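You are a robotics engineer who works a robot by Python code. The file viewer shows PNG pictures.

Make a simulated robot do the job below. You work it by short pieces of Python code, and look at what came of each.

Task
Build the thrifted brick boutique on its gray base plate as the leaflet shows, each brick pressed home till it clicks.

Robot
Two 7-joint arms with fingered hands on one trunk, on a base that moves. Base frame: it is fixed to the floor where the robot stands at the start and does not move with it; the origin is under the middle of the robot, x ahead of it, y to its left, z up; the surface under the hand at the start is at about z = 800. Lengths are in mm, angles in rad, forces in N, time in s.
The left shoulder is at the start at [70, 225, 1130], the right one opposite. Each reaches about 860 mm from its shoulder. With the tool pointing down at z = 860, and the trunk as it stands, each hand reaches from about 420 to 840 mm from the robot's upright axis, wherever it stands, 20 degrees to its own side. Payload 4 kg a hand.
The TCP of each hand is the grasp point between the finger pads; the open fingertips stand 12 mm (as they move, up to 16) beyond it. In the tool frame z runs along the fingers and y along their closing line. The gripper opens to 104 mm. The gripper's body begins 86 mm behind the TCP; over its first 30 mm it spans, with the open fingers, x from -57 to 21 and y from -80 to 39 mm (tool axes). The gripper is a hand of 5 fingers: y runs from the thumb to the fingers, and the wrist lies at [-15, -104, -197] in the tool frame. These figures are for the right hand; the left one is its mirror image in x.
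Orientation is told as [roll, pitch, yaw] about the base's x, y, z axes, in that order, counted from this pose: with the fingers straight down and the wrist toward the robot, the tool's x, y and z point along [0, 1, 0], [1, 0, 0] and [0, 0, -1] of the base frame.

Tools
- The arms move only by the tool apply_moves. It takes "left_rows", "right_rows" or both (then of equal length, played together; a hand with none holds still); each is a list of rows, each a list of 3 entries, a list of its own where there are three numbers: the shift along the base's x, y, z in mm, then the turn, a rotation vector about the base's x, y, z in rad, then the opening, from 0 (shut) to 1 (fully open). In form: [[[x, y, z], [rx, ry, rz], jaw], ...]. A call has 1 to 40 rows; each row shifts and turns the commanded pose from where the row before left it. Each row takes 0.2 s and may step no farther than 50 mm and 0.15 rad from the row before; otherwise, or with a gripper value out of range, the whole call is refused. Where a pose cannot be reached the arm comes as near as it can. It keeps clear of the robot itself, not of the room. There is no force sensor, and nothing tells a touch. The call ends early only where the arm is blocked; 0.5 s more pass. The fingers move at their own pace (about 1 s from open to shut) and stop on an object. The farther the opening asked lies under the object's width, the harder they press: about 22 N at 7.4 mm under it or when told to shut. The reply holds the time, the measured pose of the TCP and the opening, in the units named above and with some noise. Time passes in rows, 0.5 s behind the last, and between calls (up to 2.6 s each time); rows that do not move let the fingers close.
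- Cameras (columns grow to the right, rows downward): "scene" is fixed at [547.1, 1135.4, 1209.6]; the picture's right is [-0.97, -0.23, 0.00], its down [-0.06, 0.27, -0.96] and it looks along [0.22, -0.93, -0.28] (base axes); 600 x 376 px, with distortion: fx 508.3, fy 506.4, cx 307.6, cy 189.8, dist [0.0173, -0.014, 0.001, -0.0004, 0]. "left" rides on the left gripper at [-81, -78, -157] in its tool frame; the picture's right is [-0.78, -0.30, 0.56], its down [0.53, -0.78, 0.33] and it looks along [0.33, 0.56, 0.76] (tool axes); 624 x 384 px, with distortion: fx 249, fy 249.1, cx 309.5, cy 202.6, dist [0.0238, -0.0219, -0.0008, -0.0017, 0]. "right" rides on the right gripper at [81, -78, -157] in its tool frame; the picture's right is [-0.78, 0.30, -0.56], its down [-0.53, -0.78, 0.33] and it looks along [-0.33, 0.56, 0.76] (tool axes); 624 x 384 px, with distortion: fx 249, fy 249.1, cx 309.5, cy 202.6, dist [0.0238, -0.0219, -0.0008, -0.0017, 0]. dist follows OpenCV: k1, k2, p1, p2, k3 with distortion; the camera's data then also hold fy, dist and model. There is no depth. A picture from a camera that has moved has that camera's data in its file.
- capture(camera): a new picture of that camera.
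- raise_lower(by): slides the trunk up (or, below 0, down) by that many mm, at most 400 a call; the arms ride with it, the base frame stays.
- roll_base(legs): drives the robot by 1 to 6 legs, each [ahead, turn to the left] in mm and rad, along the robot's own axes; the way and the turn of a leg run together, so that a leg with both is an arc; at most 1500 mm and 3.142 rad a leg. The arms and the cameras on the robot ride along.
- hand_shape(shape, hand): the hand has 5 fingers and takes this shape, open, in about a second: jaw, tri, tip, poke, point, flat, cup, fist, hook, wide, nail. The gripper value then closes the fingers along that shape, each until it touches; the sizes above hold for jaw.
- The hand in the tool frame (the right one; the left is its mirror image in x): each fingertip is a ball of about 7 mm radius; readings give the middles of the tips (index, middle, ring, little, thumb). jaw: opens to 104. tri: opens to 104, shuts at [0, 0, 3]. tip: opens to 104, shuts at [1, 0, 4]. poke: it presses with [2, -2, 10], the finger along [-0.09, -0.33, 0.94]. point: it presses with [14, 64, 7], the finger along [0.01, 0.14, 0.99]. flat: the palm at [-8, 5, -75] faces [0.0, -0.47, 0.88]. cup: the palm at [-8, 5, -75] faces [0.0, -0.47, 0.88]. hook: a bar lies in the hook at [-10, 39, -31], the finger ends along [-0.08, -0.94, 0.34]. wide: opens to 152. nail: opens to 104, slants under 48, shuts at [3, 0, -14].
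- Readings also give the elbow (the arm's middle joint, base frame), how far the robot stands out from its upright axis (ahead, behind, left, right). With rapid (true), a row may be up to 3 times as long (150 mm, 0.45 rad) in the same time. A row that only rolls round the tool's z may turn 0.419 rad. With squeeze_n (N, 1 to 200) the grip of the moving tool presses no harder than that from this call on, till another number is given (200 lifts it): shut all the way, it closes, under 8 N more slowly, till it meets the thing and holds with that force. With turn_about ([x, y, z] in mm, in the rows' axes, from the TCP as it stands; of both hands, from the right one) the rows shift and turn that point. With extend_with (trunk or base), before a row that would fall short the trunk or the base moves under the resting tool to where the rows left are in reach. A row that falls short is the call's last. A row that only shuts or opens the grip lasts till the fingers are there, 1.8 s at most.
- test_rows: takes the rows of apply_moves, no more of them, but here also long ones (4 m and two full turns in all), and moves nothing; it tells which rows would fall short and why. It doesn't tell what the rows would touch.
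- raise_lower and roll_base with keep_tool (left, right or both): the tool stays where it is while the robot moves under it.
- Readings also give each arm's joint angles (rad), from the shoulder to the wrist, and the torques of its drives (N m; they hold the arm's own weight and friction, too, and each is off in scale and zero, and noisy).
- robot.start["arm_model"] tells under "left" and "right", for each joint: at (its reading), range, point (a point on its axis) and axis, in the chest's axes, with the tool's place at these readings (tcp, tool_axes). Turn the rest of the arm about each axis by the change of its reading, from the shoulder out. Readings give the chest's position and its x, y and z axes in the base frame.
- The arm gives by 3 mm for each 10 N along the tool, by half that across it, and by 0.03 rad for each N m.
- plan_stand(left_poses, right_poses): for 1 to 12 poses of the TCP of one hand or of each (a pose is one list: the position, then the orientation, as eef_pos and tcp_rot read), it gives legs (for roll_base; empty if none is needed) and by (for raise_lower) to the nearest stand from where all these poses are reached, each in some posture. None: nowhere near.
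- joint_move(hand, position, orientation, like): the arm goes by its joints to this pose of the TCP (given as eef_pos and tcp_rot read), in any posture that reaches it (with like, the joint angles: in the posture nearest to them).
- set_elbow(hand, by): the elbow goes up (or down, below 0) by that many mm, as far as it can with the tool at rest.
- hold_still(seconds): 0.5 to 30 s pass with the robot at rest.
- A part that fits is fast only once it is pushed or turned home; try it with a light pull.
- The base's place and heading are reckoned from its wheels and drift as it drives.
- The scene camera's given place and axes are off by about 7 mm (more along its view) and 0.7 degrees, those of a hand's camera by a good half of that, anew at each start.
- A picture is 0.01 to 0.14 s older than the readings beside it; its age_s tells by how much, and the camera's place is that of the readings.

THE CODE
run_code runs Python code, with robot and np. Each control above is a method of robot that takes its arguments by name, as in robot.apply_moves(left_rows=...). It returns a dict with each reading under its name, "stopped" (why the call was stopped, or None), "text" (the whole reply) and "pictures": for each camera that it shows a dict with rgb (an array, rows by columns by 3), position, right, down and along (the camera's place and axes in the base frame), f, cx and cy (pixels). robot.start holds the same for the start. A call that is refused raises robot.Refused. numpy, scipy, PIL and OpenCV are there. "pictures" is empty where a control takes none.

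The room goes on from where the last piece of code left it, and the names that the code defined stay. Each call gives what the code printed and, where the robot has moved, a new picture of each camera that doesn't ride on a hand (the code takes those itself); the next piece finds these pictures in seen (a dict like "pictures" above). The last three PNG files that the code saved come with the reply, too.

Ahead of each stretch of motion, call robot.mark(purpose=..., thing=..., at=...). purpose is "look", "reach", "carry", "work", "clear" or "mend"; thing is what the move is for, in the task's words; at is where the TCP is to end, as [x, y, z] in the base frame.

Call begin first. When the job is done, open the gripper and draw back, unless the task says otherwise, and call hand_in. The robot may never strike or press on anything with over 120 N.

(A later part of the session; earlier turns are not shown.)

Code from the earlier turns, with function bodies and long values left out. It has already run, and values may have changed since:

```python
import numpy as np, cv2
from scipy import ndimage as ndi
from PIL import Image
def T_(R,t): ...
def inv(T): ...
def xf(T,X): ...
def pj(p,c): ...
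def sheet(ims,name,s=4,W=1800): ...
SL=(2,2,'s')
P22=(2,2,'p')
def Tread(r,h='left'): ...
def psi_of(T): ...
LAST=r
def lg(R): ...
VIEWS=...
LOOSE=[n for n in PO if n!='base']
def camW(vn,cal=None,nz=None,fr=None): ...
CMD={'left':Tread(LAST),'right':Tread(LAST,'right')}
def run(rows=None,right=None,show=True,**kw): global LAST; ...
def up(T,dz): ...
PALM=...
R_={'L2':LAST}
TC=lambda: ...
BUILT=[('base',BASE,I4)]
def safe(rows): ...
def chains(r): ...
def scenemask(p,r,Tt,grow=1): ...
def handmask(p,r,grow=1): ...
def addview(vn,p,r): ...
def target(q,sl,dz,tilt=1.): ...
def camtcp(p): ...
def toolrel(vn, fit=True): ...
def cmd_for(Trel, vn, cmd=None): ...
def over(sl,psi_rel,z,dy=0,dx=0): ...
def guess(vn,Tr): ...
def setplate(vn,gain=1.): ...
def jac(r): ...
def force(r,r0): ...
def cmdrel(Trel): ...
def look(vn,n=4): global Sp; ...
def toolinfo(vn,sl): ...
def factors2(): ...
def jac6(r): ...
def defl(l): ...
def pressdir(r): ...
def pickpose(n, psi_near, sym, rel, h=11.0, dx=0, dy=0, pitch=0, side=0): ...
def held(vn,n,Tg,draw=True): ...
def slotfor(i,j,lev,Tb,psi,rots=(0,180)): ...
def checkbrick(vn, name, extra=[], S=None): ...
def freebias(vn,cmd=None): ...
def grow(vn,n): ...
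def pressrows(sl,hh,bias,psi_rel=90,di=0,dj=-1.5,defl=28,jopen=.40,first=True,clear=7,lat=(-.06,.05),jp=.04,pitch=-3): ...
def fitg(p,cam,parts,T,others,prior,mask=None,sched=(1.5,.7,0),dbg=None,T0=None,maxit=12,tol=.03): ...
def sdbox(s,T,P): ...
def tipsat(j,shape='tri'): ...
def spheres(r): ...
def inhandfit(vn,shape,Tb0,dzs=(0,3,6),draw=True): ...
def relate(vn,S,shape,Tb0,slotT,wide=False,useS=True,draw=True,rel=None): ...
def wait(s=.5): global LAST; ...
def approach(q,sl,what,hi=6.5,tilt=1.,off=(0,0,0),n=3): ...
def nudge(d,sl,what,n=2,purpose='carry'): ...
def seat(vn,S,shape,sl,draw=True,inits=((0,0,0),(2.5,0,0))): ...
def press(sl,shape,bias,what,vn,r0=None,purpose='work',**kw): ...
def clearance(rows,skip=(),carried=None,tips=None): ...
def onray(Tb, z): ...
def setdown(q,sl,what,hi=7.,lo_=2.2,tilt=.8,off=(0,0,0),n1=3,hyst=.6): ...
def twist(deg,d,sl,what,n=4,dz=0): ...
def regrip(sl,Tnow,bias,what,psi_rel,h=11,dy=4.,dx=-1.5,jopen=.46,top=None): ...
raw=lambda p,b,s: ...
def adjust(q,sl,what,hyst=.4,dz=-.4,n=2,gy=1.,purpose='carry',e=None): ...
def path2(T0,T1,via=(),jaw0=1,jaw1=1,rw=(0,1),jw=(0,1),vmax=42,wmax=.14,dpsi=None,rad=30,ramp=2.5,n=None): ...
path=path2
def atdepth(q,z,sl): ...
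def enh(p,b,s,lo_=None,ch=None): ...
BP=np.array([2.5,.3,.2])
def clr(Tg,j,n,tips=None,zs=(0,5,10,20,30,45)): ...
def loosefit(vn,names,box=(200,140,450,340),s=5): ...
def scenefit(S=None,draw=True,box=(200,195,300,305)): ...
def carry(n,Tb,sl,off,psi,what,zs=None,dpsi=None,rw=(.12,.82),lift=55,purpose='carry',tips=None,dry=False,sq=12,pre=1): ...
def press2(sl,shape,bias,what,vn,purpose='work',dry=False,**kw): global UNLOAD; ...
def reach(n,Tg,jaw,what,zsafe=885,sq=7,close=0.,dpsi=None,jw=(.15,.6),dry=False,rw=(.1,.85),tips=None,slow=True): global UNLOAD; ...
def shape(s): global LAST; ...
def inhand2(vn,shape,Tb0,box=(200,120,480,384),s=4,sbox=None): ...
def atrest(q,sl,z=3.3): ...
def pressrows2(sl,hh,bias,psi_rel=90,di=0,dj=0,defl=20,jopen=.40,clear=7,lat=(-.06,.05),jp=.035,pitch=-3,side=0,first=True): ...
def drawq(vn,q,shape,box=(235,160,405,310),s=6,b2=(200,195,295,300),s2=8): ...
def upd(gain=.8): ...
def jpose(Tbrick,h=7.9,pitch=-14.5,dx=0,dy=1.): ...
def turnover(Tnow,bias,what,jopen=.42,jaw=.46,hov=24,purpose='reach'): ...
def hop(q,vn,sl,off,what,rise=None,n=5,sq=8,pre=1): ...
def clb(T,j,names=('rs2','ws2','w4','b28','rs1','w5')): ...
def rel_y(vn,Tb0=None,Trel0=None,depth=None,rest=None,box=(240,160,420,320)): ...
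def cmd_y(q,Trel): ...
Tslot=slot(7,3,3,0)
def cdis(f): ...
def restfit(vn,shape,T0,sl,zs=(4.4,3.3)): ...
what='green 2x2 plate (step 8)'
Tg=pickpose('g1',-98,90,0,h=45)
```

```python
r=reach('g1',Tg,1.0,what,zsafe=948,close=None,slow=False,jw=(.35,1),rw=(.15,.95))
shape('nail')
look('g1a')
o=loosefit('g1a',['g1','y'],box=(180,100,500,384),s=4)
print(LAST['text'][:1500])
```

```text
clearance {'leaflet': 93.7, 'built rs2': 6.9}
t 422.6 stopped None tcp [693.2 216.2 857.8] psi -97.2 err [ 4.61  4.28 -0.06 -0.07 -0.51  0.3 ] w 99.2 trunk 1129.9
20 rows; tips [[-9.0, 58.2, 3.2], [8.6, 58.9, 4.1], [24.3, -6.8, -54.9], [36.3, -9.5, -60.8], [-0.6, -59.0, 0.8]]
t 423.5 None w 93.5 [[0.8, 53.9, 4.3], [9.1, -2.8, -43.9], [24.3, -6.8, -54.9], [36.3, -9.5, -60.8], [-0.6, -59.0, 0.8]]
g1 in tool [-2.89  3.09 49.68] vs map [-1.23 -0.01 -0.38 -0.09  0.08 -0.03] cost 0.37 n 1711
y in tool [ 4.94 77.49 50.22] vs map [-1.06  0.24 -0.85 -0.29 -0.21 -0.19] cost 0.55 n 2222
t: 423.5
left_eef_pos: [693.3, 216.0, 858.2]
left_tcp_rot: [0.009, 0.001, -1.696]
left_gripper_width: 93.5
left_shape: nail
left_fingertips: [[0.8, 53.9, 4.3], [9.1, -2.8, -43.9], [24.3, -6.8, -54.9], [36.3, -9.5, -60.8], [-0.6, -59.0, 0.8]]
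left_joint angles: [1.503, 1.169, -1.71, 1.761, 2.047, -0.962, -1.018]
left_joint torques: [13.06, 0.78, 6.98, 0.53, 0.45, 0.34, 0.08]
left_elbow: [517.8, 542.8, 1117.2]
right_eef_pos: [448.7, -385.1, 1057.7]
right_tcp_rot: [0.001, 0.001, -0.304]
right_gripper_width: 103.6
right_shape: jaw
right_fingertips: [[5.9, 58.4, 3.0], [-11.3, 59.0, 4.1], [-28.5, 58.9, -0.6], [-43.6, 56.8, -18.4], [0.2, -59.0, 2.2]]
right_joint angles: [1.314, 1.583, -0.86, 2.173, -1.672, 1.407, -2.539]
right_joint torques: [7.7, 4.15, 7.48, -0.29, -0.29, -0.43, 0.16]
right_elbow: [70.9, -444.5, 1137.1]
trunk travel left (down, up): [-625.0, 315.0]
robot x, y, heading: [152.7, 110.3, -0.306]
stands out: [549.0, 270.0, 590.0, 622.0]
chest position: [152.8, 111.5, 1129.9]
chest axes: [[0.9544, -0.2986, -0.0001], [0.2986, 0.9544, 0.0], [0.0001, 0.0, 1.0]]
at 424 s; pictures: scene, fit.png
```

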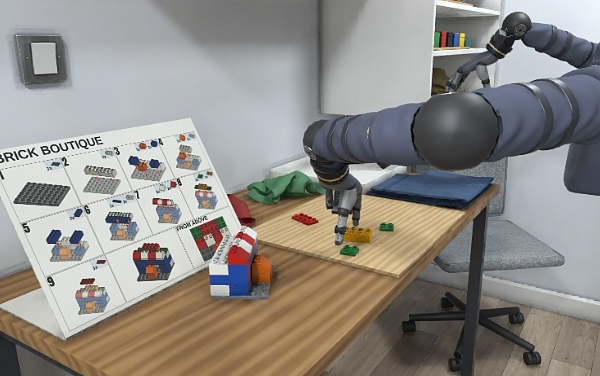

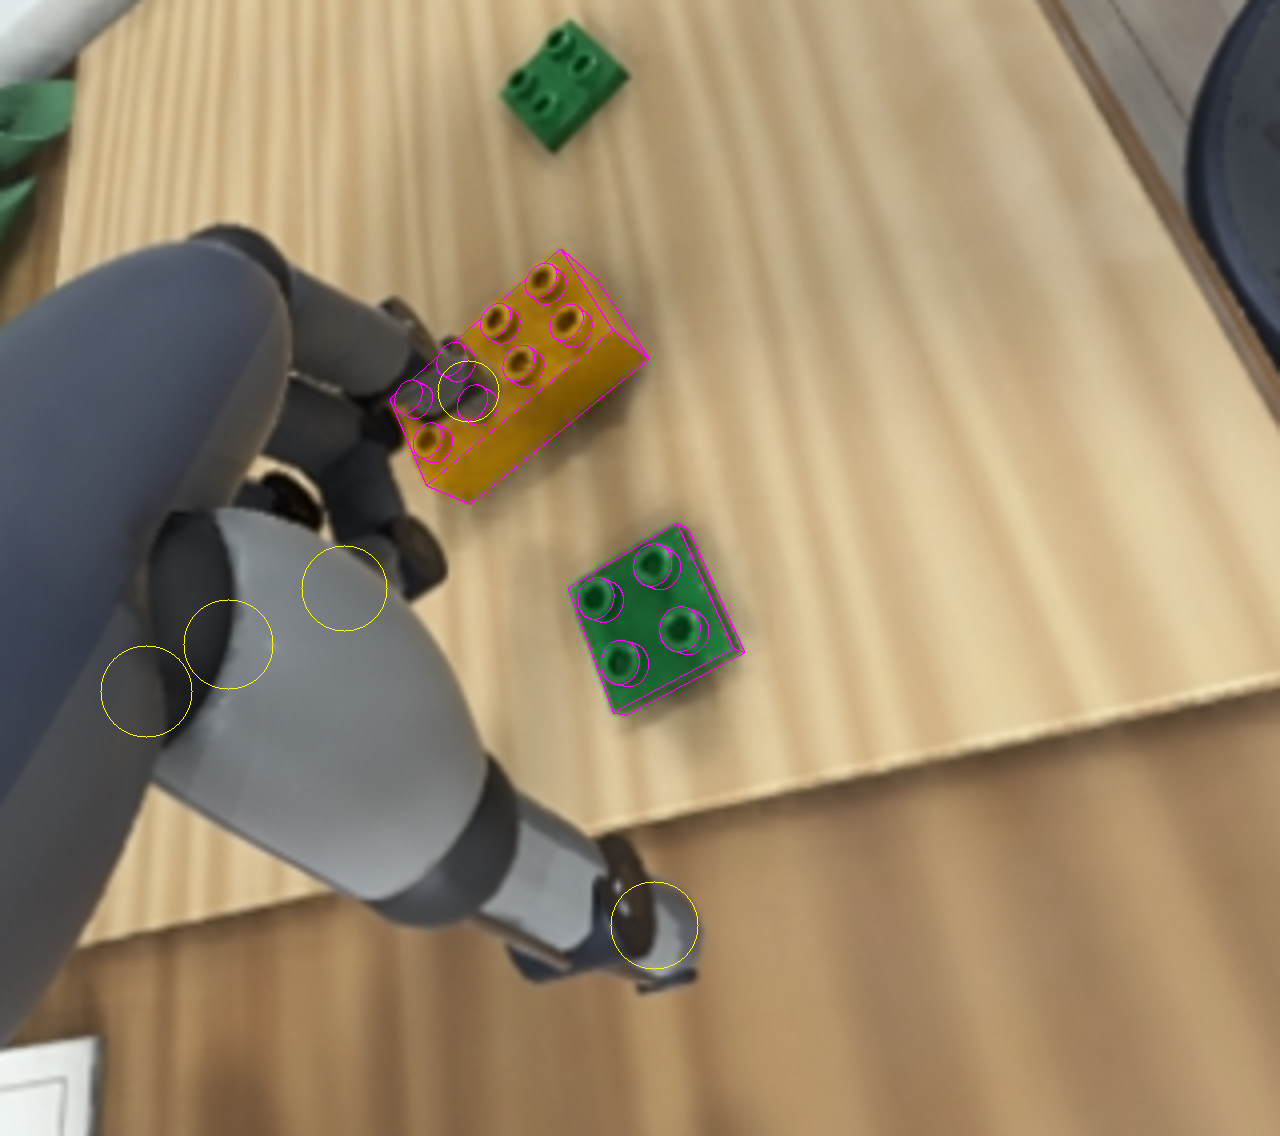

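```python
Tpl=o['g1']; print(np.degrees(lg(Tpl[:3,:3]@np.diag([1,-1,-1]))))
d=CMD['left'][:3,:3]@np.array([-2.9+0.5,3.1,28.])
T1=CMD['left'].copy(); T1[:3,3]+=d
rows=path(CMD['left'],T1,jaw0=1,jaw1=.42,n=4)
safe(rows); robot.mark(purpose='reach',thing=what,at=T1[:3,3].tolist())
r=run(rows,squeeze_n=5); print(r['left_fingertips'])
look('g1b')
o=loosefit('g1b',['g1'],box=(230,170,410,350),s=6)
c=pj(Sp,xf(inv(camW('S0')),Tread(LAST)[:3,3][None]))[0].astype(int)
sheet([raw(VIEWS['g1b']['p'],(240,180,400,340),6),raw(Sp,(c[0]-35,c[1]-45,c[0]+35,c[1]+25),11)],'z.png',1)
```

```text
[-0.08 -0.63  0.36]
t 427.2 stopped None tcp [690.5 210.4 828.6] psi -97.2 err [ 4.69  1.24 -1.26 -0.01 -0.52  0.3 ] w 49.6 trunk 1129.9
[[0.0, 31.9, -12.6], [8.1, -4.4, -46.9], [24.3, -6.8, -54.9], [36.3, -9.5, -60.8], [-1.2, -31.6, -14.5]]
g1 in tool [ 0.17 -1.83 20.36] vs map [-2.37  0.82  0.3  -0.05 -0.08 -0.35] cost 0.36 n 1935
at 427 s; pictures: scene, fit.png, z.png
```

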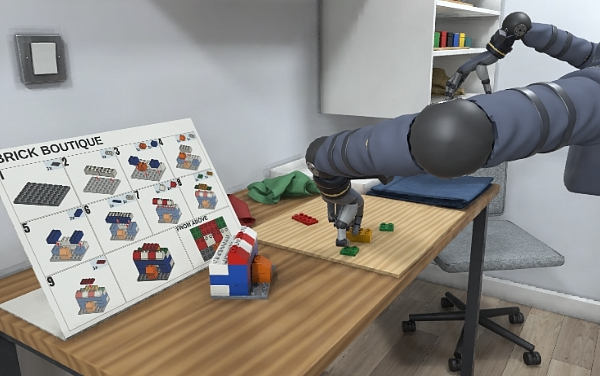

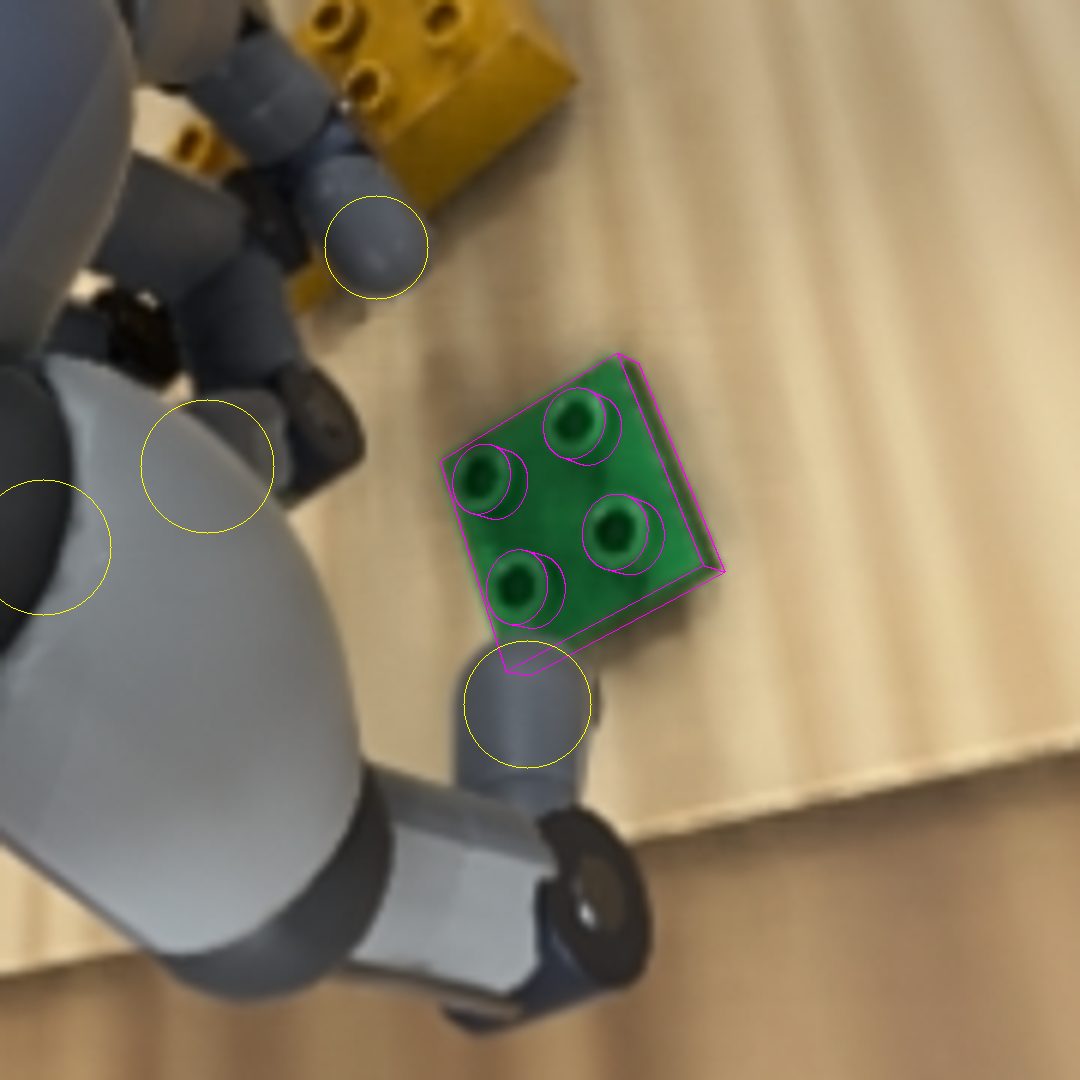

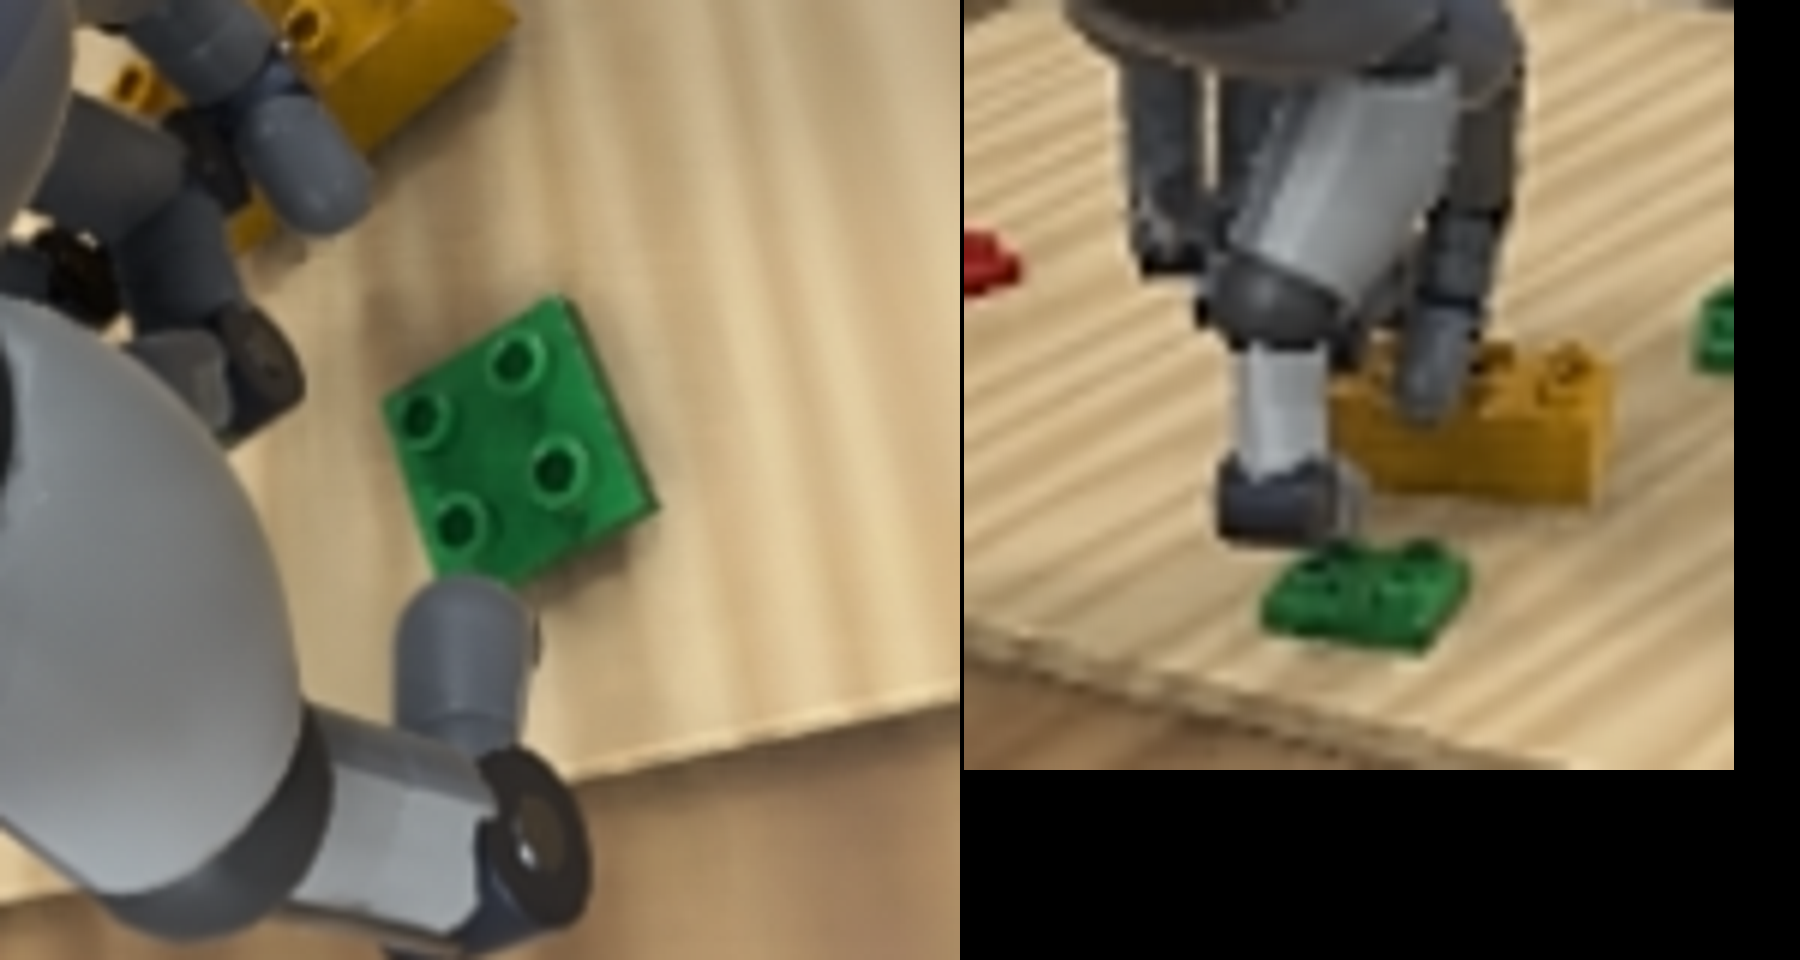

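```python
def tipview(vn,k,half=22,s=18):
    p=VIEWS[vn]['p'];t=np.array(R_[vn]['left_fingertips'][k])
    c=pj(p,xf(inv(TC()),t[None]))[0]
    b=(int(c[0])-half,int(c[1])-half,int(c[0])+half,int(c[1])+half)
    im=np.asarray(Image.fromarray(np.clip(p['rgb'],0,255).astype(np.uint8)).crop(b).resize((2*half*s,2*half*s),Image.BICUBIC)).astype(float)
    im=np.clip((im/255)**0.6*300,0,255).astype(np.uint8).copy()
    for d,col in(((10,0,0),(255,0,0)),((0,10,0),(0,255,0)),((0,0,10),(0,0,255))):
        e=pj(p,xf(inv(TC()),(t+d)[None]))[0]
        cv2.line(im,tuple(((c-b[:2]+.5)*s).astype(int)),tuple(((e-b[:2]+.5)*s).astype(int)),col,1)
    return Image.fromarray(im)
ims=[tipview('g1a',4),tipview('g1b',4),tipview('s5u',4),tipview('s5v',4)]
W_=Image.new('RGB',(792*2,792*2))
for k,im in enumerate(ims): W_.paste(im,((k%2)*792,(k//2)*792))
W_.save('z.png')
```

```text
at 427 s; pictures: z.png
```

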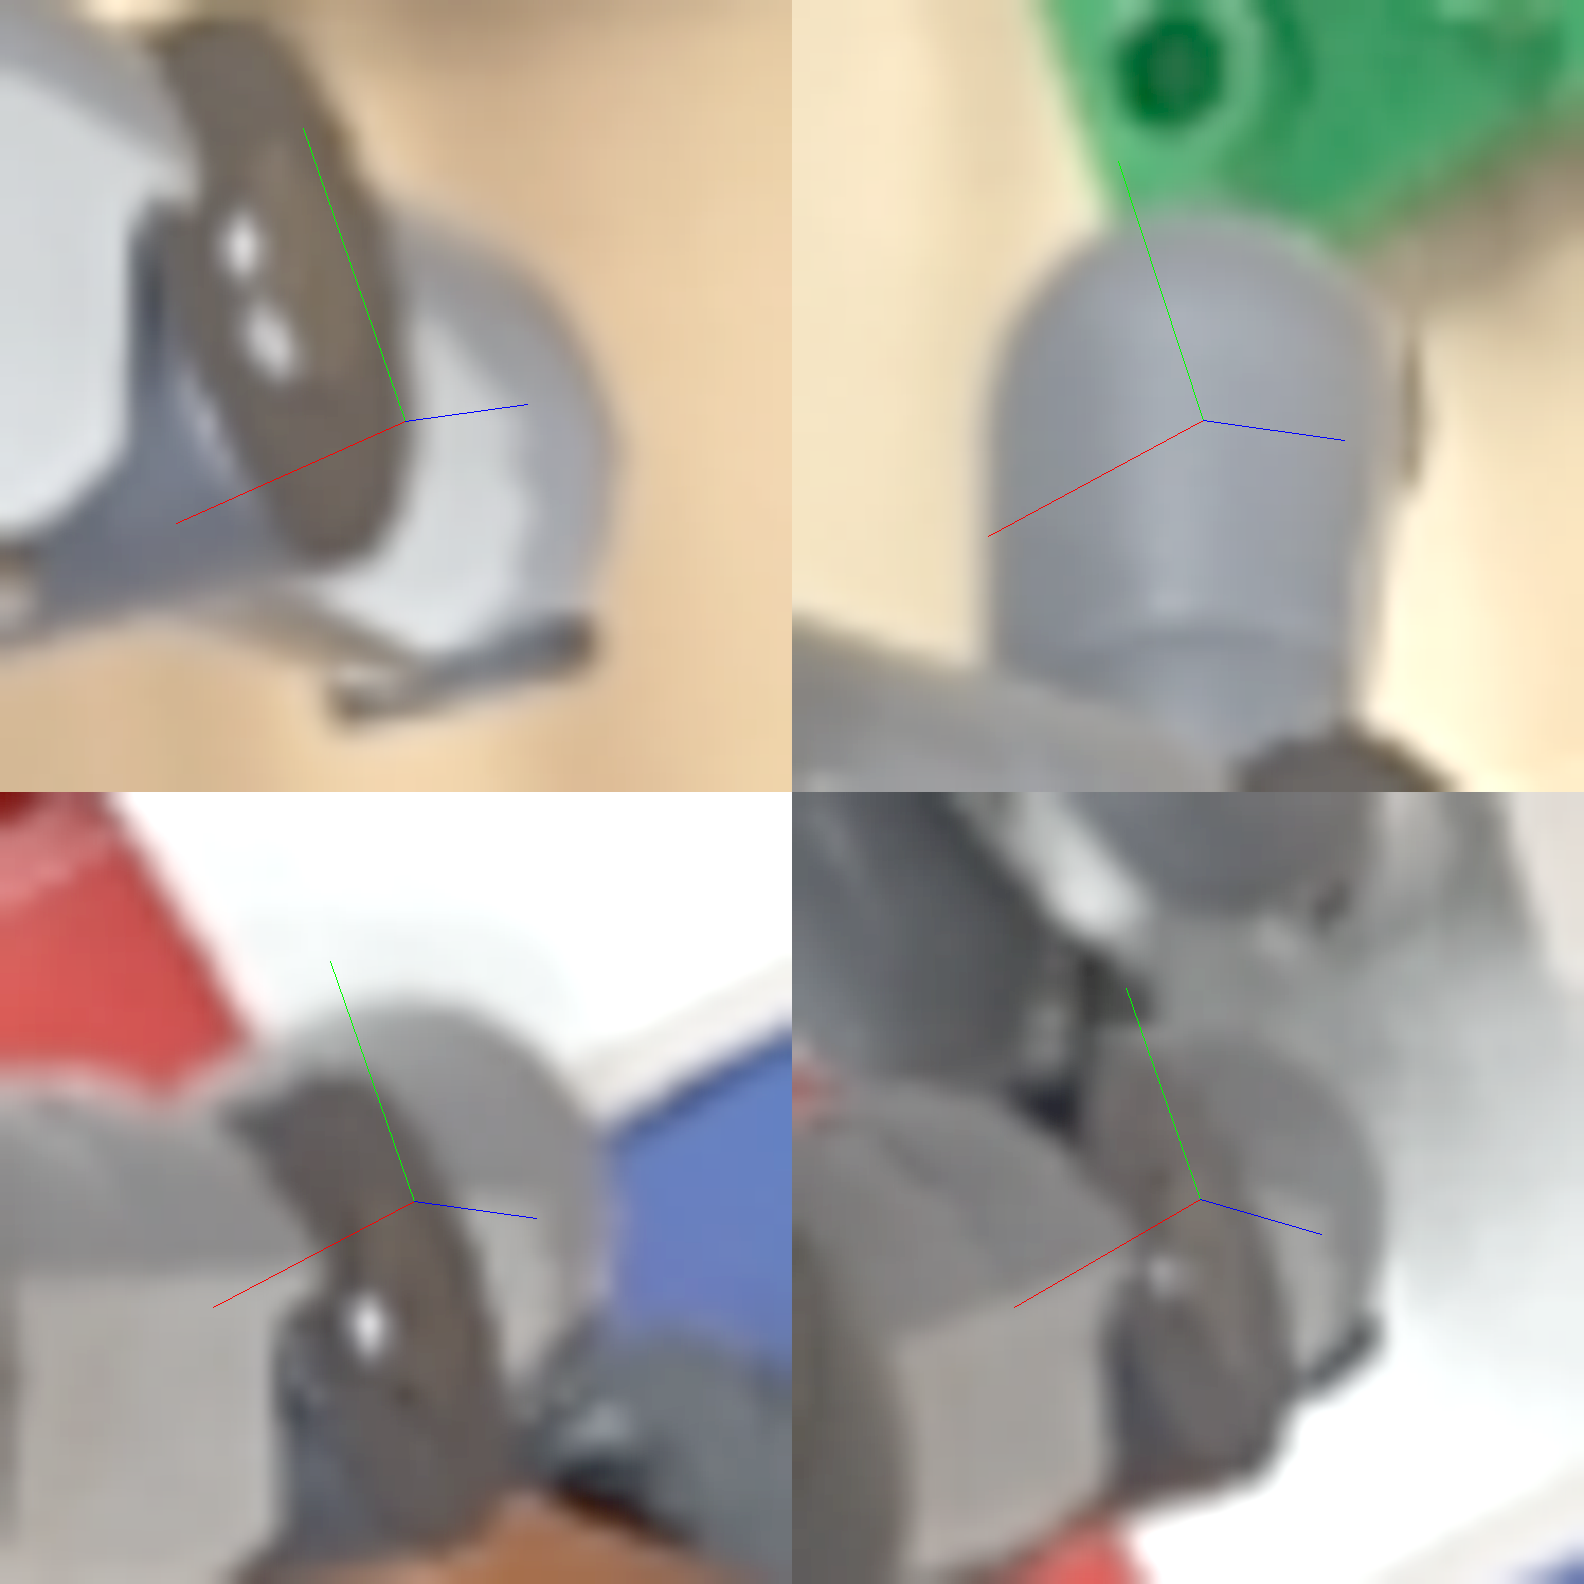

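```python
d=CMD['left'][:3,:3]@np.array([0.8,-1.6,19.3])
T1=CMD['left'].copy(); T1[:3,3]+=d
rows=path(CMD['left'],up(T1,4),jaw0=.42,jaw1=.30,n=2)+path(up(T1,4),T1,jaw0=.30,jaw1=.30,n=1)
safe(rows); robot.mark(purpose='reach',thing=what,at=T1[:3,3].tolist())
r=run(rows,squeeze_n=5); print(r['left_fingertips'])
look('g1c')
o=loosefit('g1c',['g1'],box=(230,170,410,350),s=6)
print('tips in plate frame',xf(inv(o['g1']),np.array(r['left_fingertips'])[[0,4]]).round(1).tolist())
def zoom2(vn,b=(240,180,400,340),s=6,hw=35,s2=11):
    c=pj(Sp,xf(inv(camW('S0')),Tread(LAST)[:3,3][None]))[0].astype(int)
    sheet([raw(VIEWS[vn]['p'],b,s),raw(Sp,(c[0]-hw,c[1]-45,c[0]+hw,c[1]+25),s2)],'z.png',1)
zoom2('g1c')
```

```text
t 428.4 stopped None tcp [690.  212.6 810.7] psi -97.2 err [ 3.19  1.96  0.14 -0.01 -0.52  0.3 ] w 32.9 trunk 1129.9
[[-2.2, 21.7, -13.8], [8.1, -4.4, -46.9], [24.3, -6.8, -54.9], [36.5, -7.7, -62.0], [-1.8, -24.6, -15.3]]
g1 in tool [0.43 1.31 2.  ] vs map [-2.13  0.64  0.3   0.01 -0.15 -0.26] cost 0.49 n 1978
tips in plate frame [[-2.5, -20.4, 15.7], [-2.6, 25.9, 17.3]]
at 428 s; pictures: scene, fit.png, z.png
```

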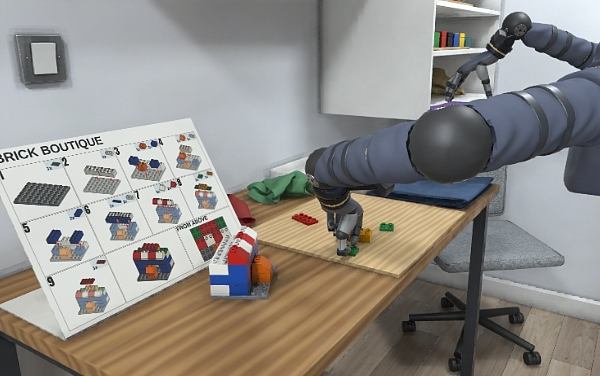

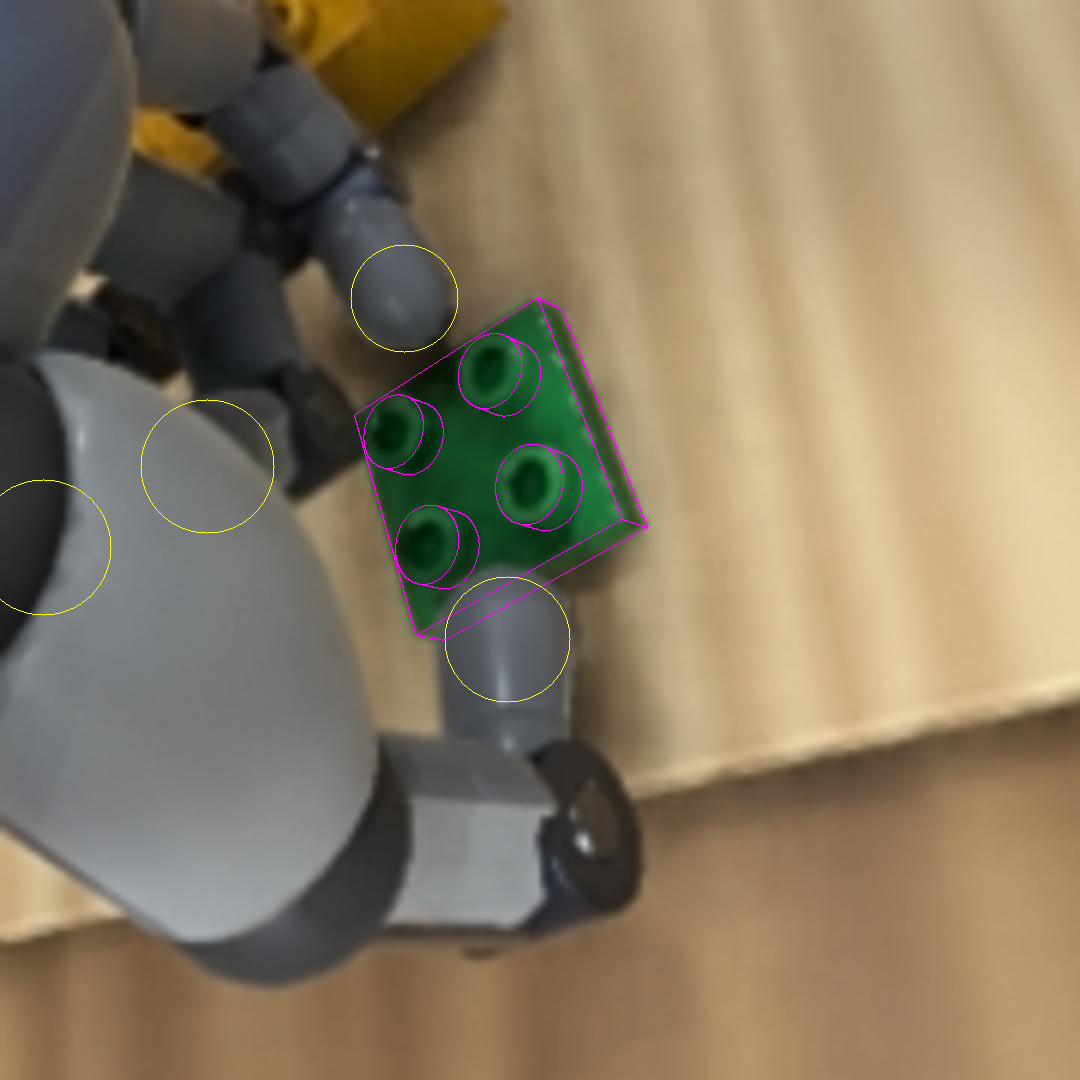

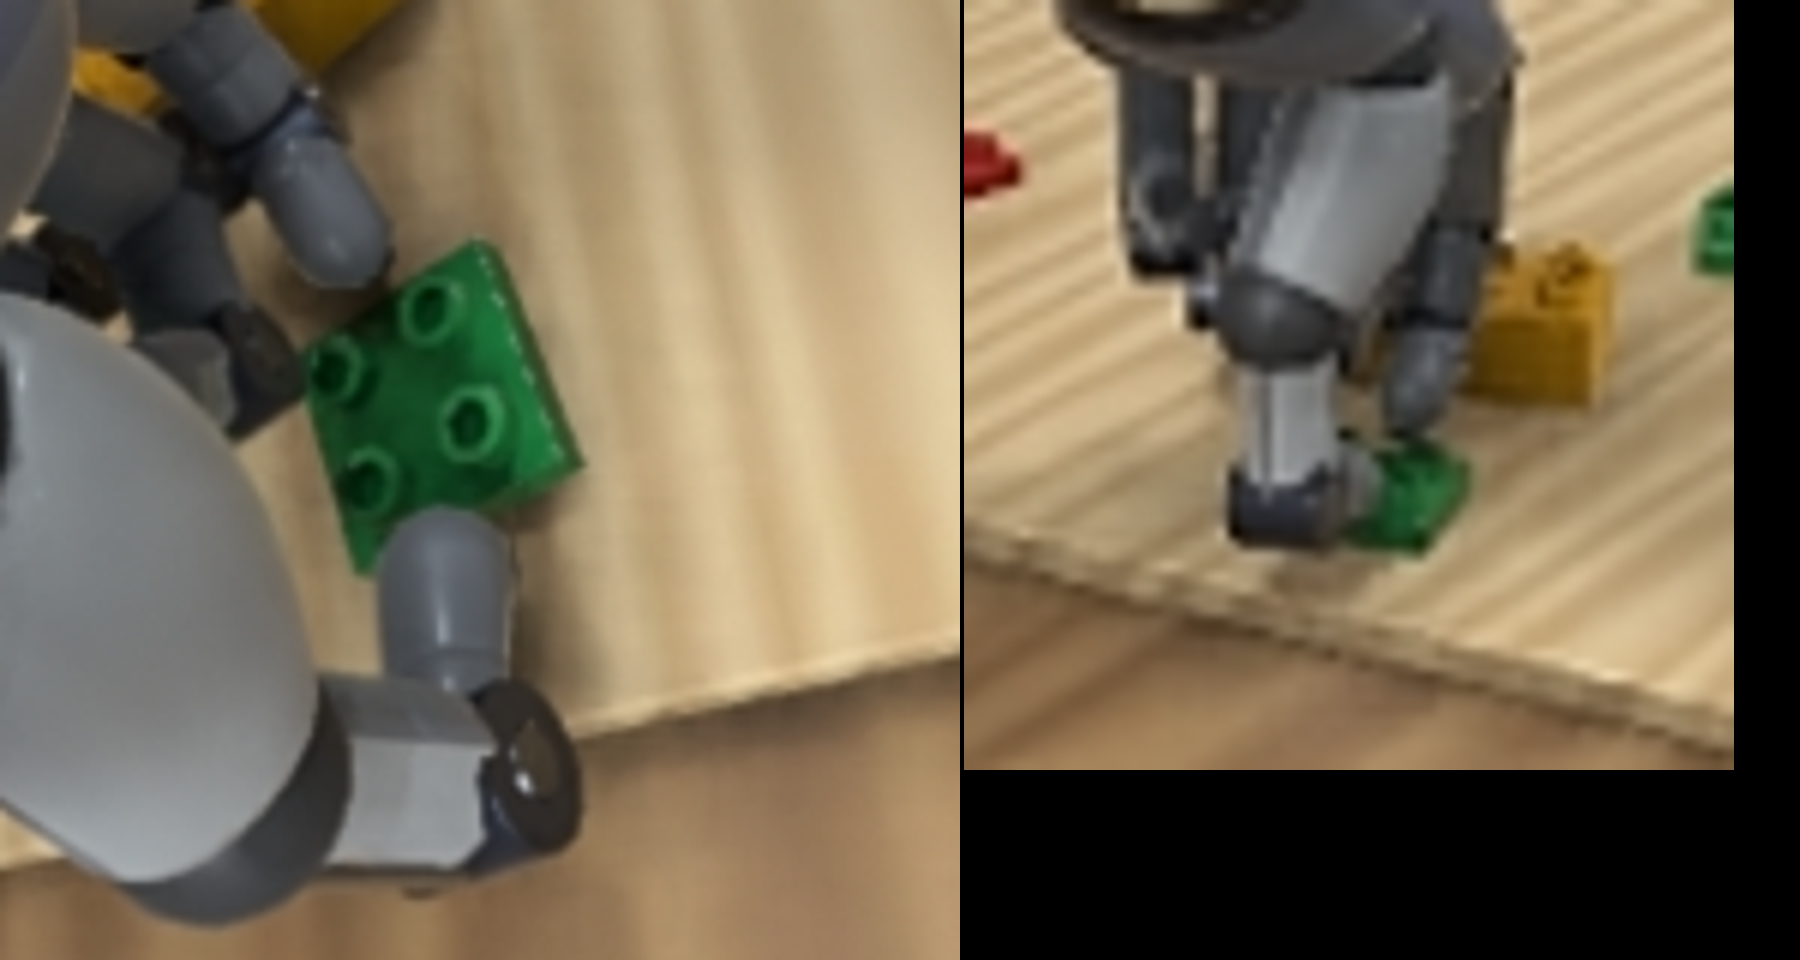

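```python
d=CMD['left'][:3,:3]@np.array([2.5,2.0,3.0])
robot.mark(purpose='reach',thing=what,at=(CMD['left'][:3,3]+d).tolist())
r=run([[list(d),[0,0,0],.30],[[0,0,0],[0,0,0],.30],[[0,0,0],[0,0,0],0.]],squeeze_n=5); print(r['left_fingertips'])
look('g1d')
o=loosefit('g1d',['g1'],box=(230,170,410,350),s=6)
print('tips in plate frame',xf(inv(o['g1']),np.array(r['left_fingertips'])[[0,4]]).round(1).tolist())
zoom2('g1d')
```

```text
t 430.1 stopped None tcp [692.8 210.9 807.6] psi -97.2 err [ 3.77  2.57  0.04 -0.01 -0.52  0.3 ] w 26.7 trunk 1129.9
[[-1.6, 19.5, -14.1], [9.3, -3.8, -52.5], [25.9, -7.0, -59.4], [36.4, -7.9, -65.4], [-2.2, -21.5, -15.4]]
g1 in tool [-3.18 -0.43 -1.42] vs map [-3.87  0.01 -0.05 -0.15 -0.04 -0.6 ] cost 0.42 n 1954
tips in plate frame [[1.8, -20.0, 12.6], [0.6, 21.0, 14.1]]
at 430 s; pictures: scene, fit.png, z.png
```

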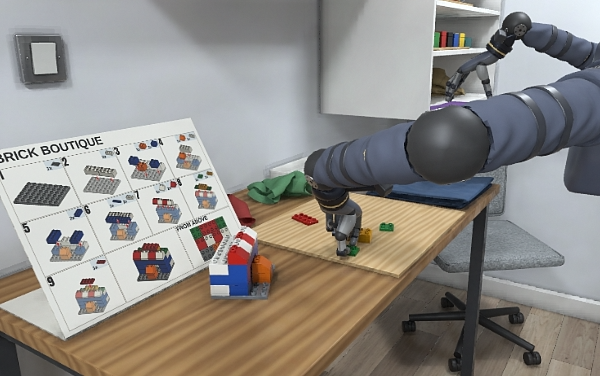

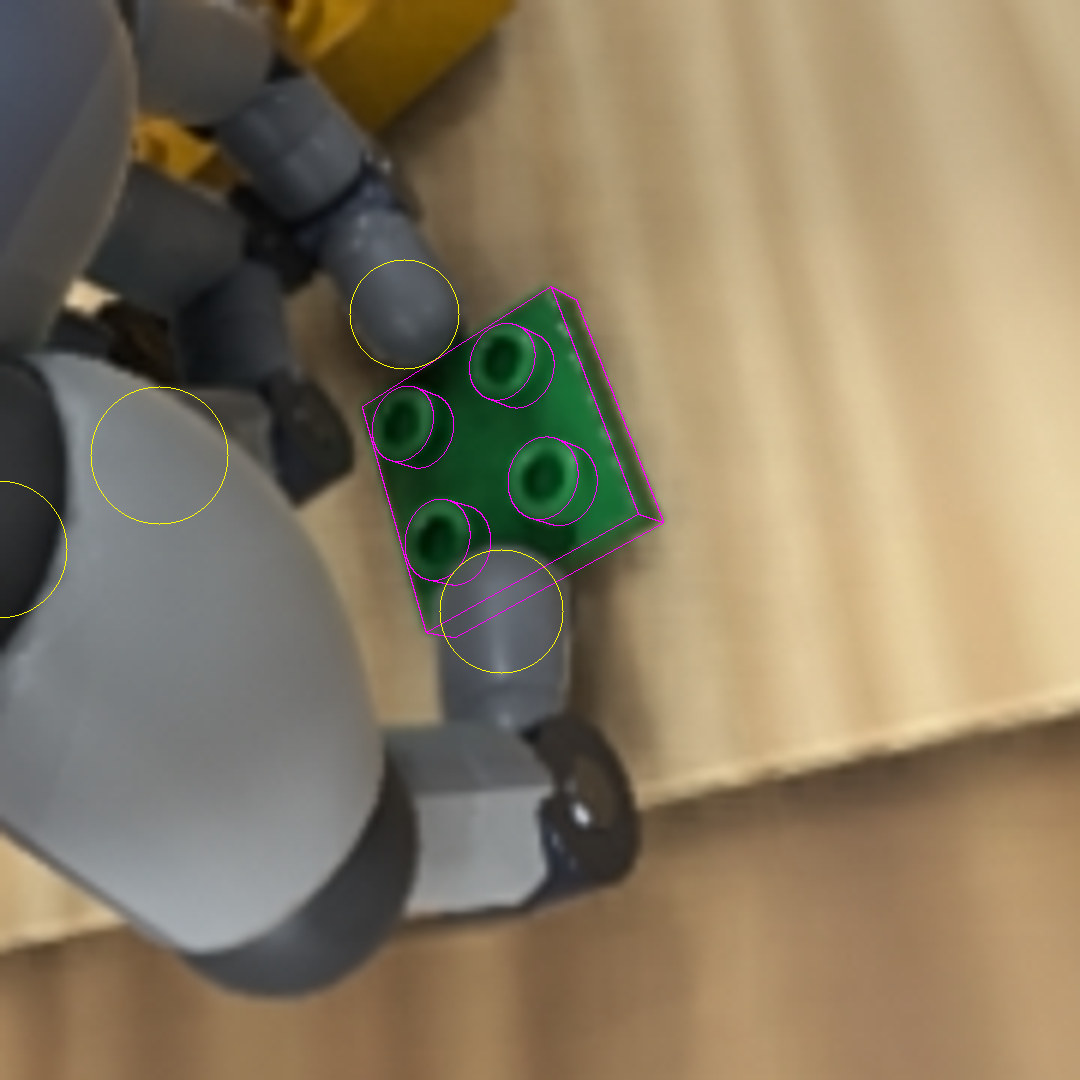

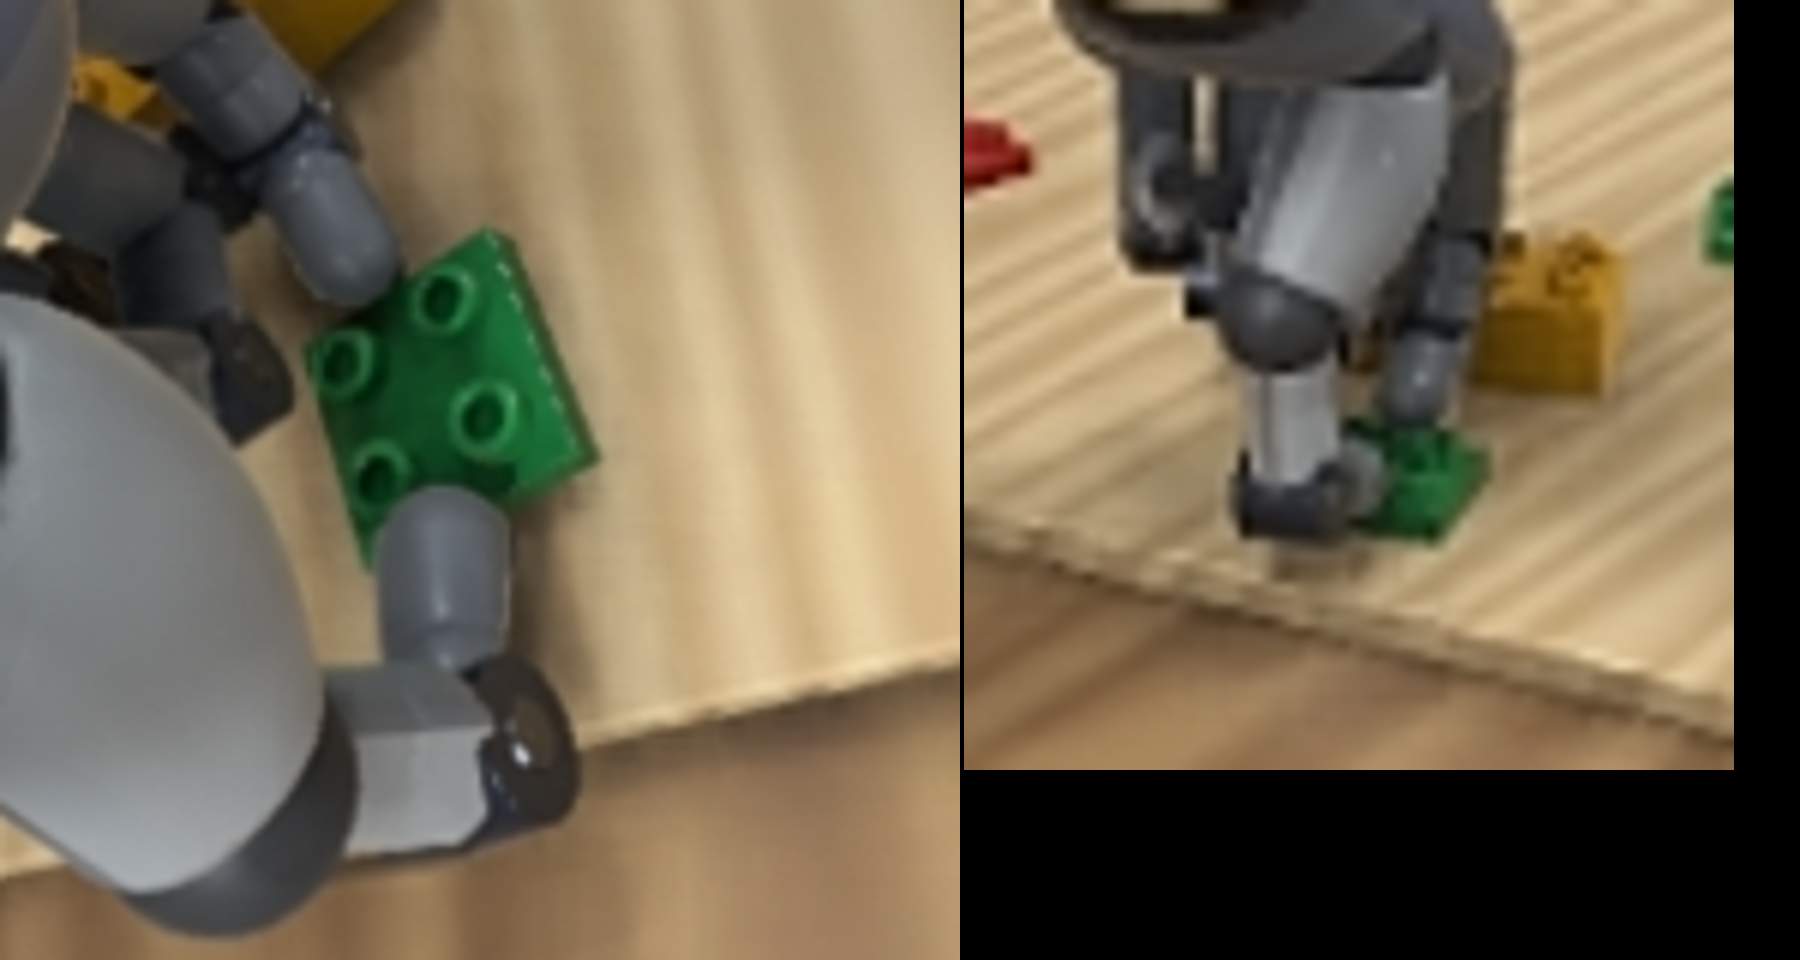

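```python
Tb=o['g1'].copy()
robot.mark(purpose='carry',thing=what,at=(CMD['left'][:3,3]+[0,0,8]).tolist())
r=run([[[0,0,3],[0,0,0],0.],[[0,0,5],[0,0,0],0.]],squeeze_n=5); print(r['left_fingertips'])
Tb2=inhand2('g1e',P22,Tb,box=(230,170,410,350),s=5)
```

```text
t 431.0 stopped None tcp [691.1 210.3 815.9] psi -97.2 err [ 2.07  1.97  0.34 -0.01 -0.52  0.3 ] w 26.1 trunk 1129.9
[[-2.5, 19.6, -12.9], [9.3, -2.1, -56.1], [24.8, -5.7, -63.3], [36.6, -6.5, -68.7], [-2.2, -21.5, -15.4]]
 in hand [-2.85 -0.51 -1.11] turn [ 0.11  0.75 -0.32] cost 0.38
 tips in brick frame  [[0.6, -20.1, 11.8], [12.4, 1.6, 54.9], [0.5, 21.0, 14.3]]
at 431 s; pictures: scene, fit.png
```

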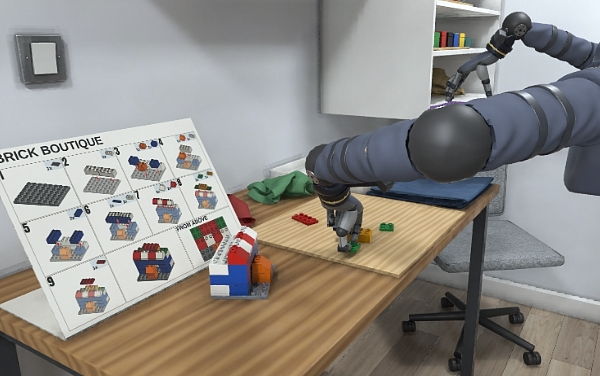

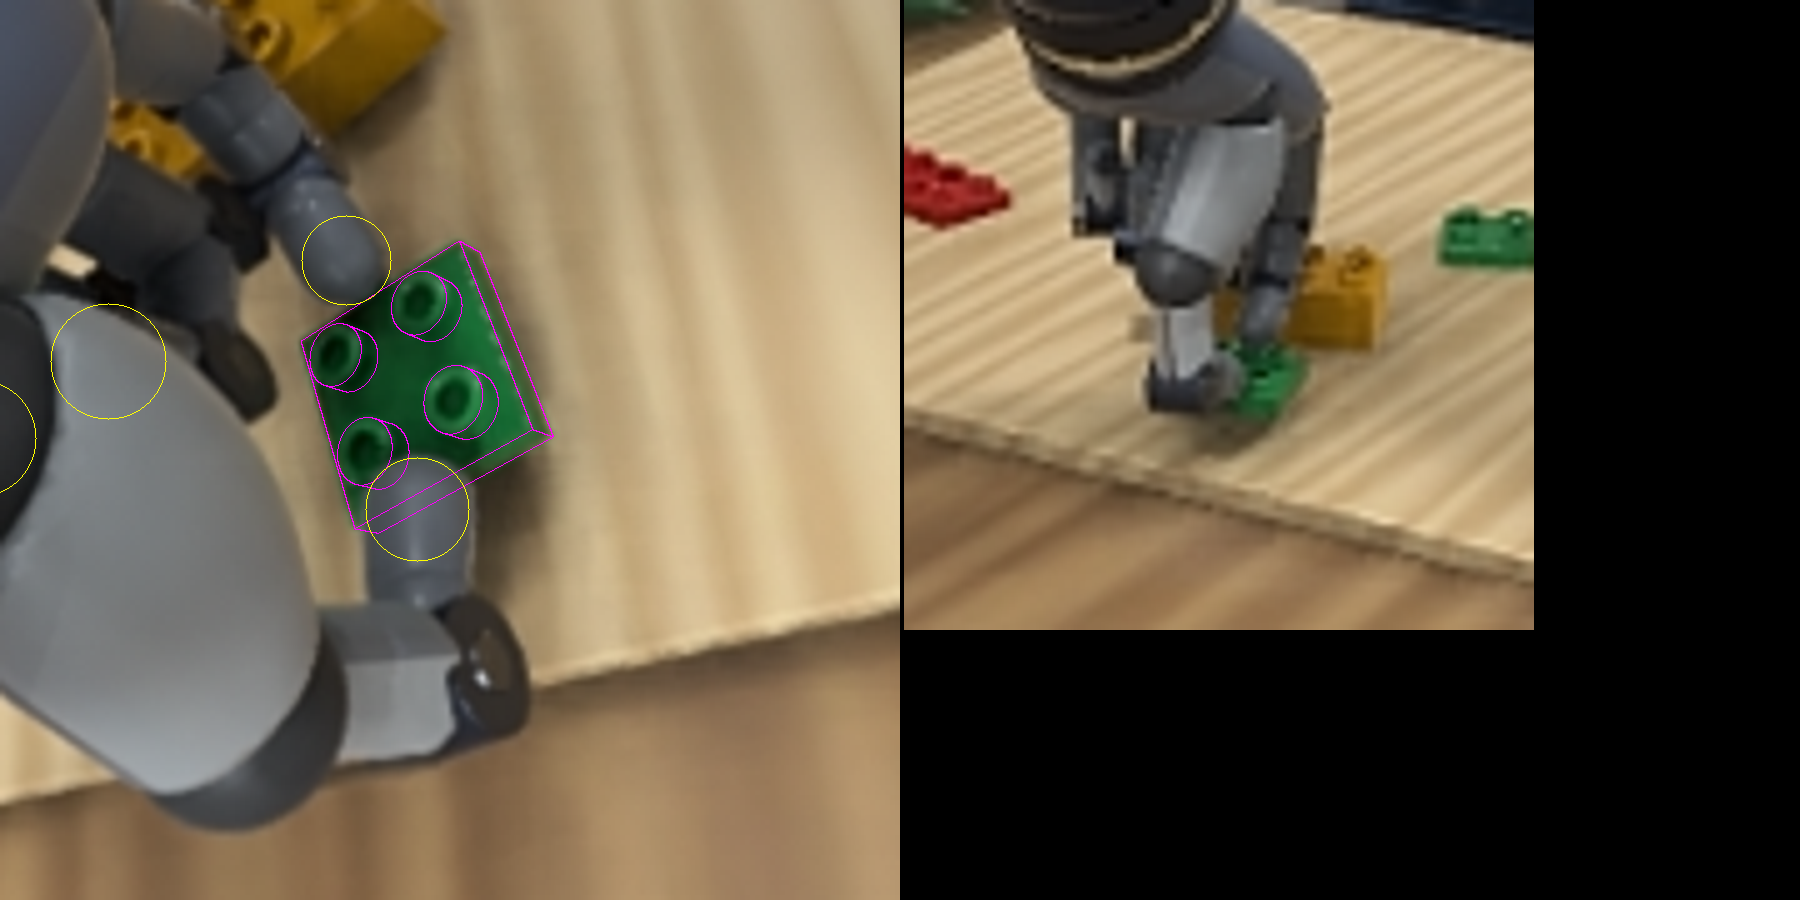

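```python
chains_tri=chains; handmask_tri=handmask
def chains(r):
    if r.get('left_shape')!='nail': return chains_tri(r)
    t=np.array(r['left_fingertips'],float); out=[]
    a=t[0]; out.append([(a+[0,-1,1.5],7.5),(a+[-2,17,-9],8.5),(np.array([-6,a[1]+24,-50]),10.),(np.array([-9,32,-85]),13.)])
    for k in(1,2,3):
        a=t[k]; out.append([(a,8.),(np.array([a[0],4,-38.]),9.),(np.array([a[0],25,-42.]),10.),(np.array([a[0],28,-80.]),12.)])
    a=t[4]; out.append([(a+[0,1,1.],7.7),(a+[1.5,-24,-5],11.),(np.array([2,a[1]-27,-58]),13.),(np.array([0,-25,-90.]),22.)])
    out.append([(np.array([15,25,-85.]),30.),(np.array([15,-50,-130.]),38.),(np.array([15,-104,-197.]),50.)])
    return out
def handmask(p,r,grow=1):
    if r.get('left_shape')!='nail': return handmask_tri(p,r,grow)
    m=np.zeros((1152,1872),np.uint8); cv2.fillPoly(m,[np.round(PALM*3).astype(np.int32)],1)
    Ci=inv(TC()); ch=chains(r)
    for c_ in (ch[0][:3],ch[1][:3],ch[4][:3]):
        for (a,ra),(b,rb) in zip(c_[:-1],c_[1:]):
            for f in np.linspace(0,1,10):
                c=xf(Ci,(a*(1-f)+b*f)[None]); uv=(pj(p,c)[0]+.5)*3
                cv2.circle(m,(int(uv[0]),int(uv[1])),int((ra*(1-f)+rb*f)*249/c[0,2]*3*1.05),1,-1)
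    return ndi.binary_dilation(cv2.resize(m*255,(624,384),interpolation=cv2.INTER_AREA)>100,iterations=grow)
p=VIEWS['g1e']['p']; mk=handmask(p,LAST)
im=np.clip(p['rgb'],0,255).astype(np.uint8).copy(); im[mk]=(im[mk]*.6+[100,0,0]).astype(np.uint8)
Image.fromarray(im).crop((200,140,440,384)).resize((960,976),Image.BICUBIC).save('z.png')
Tb=T_(Tb[:3,:3],(Tb[:3,3]+Tb2[:3,3])/2)
Tslot=slotfor(1,5,3,Tb,-79,rots=(0,90,180,270))
print(Tslot.round(1))
BIAS=np.array([1.5,2.,.5])
rows=carry('g1',Tb,Tslot,[-1,5,13],-79,what,pre=0,sq=5,vmax=24,zs=925,dry=True)
print(len(rows))
```

```text
[[  0.   -1.    0.  -47.7]
 [  1.    0.    0.   31.8]
 [  0.    0.    1.   63.6]
 [  0.    0.    0.    1. ]]
 hover psi -77.7
 clearance {'leaflet': 90.6, 'y': 11.7, 'built w5': 8.1, 'built b28': 8.8, 'built ws2': 3.5, 'built rs1': 3.5}
22
at 431 s; pictures: scene, z.png
```

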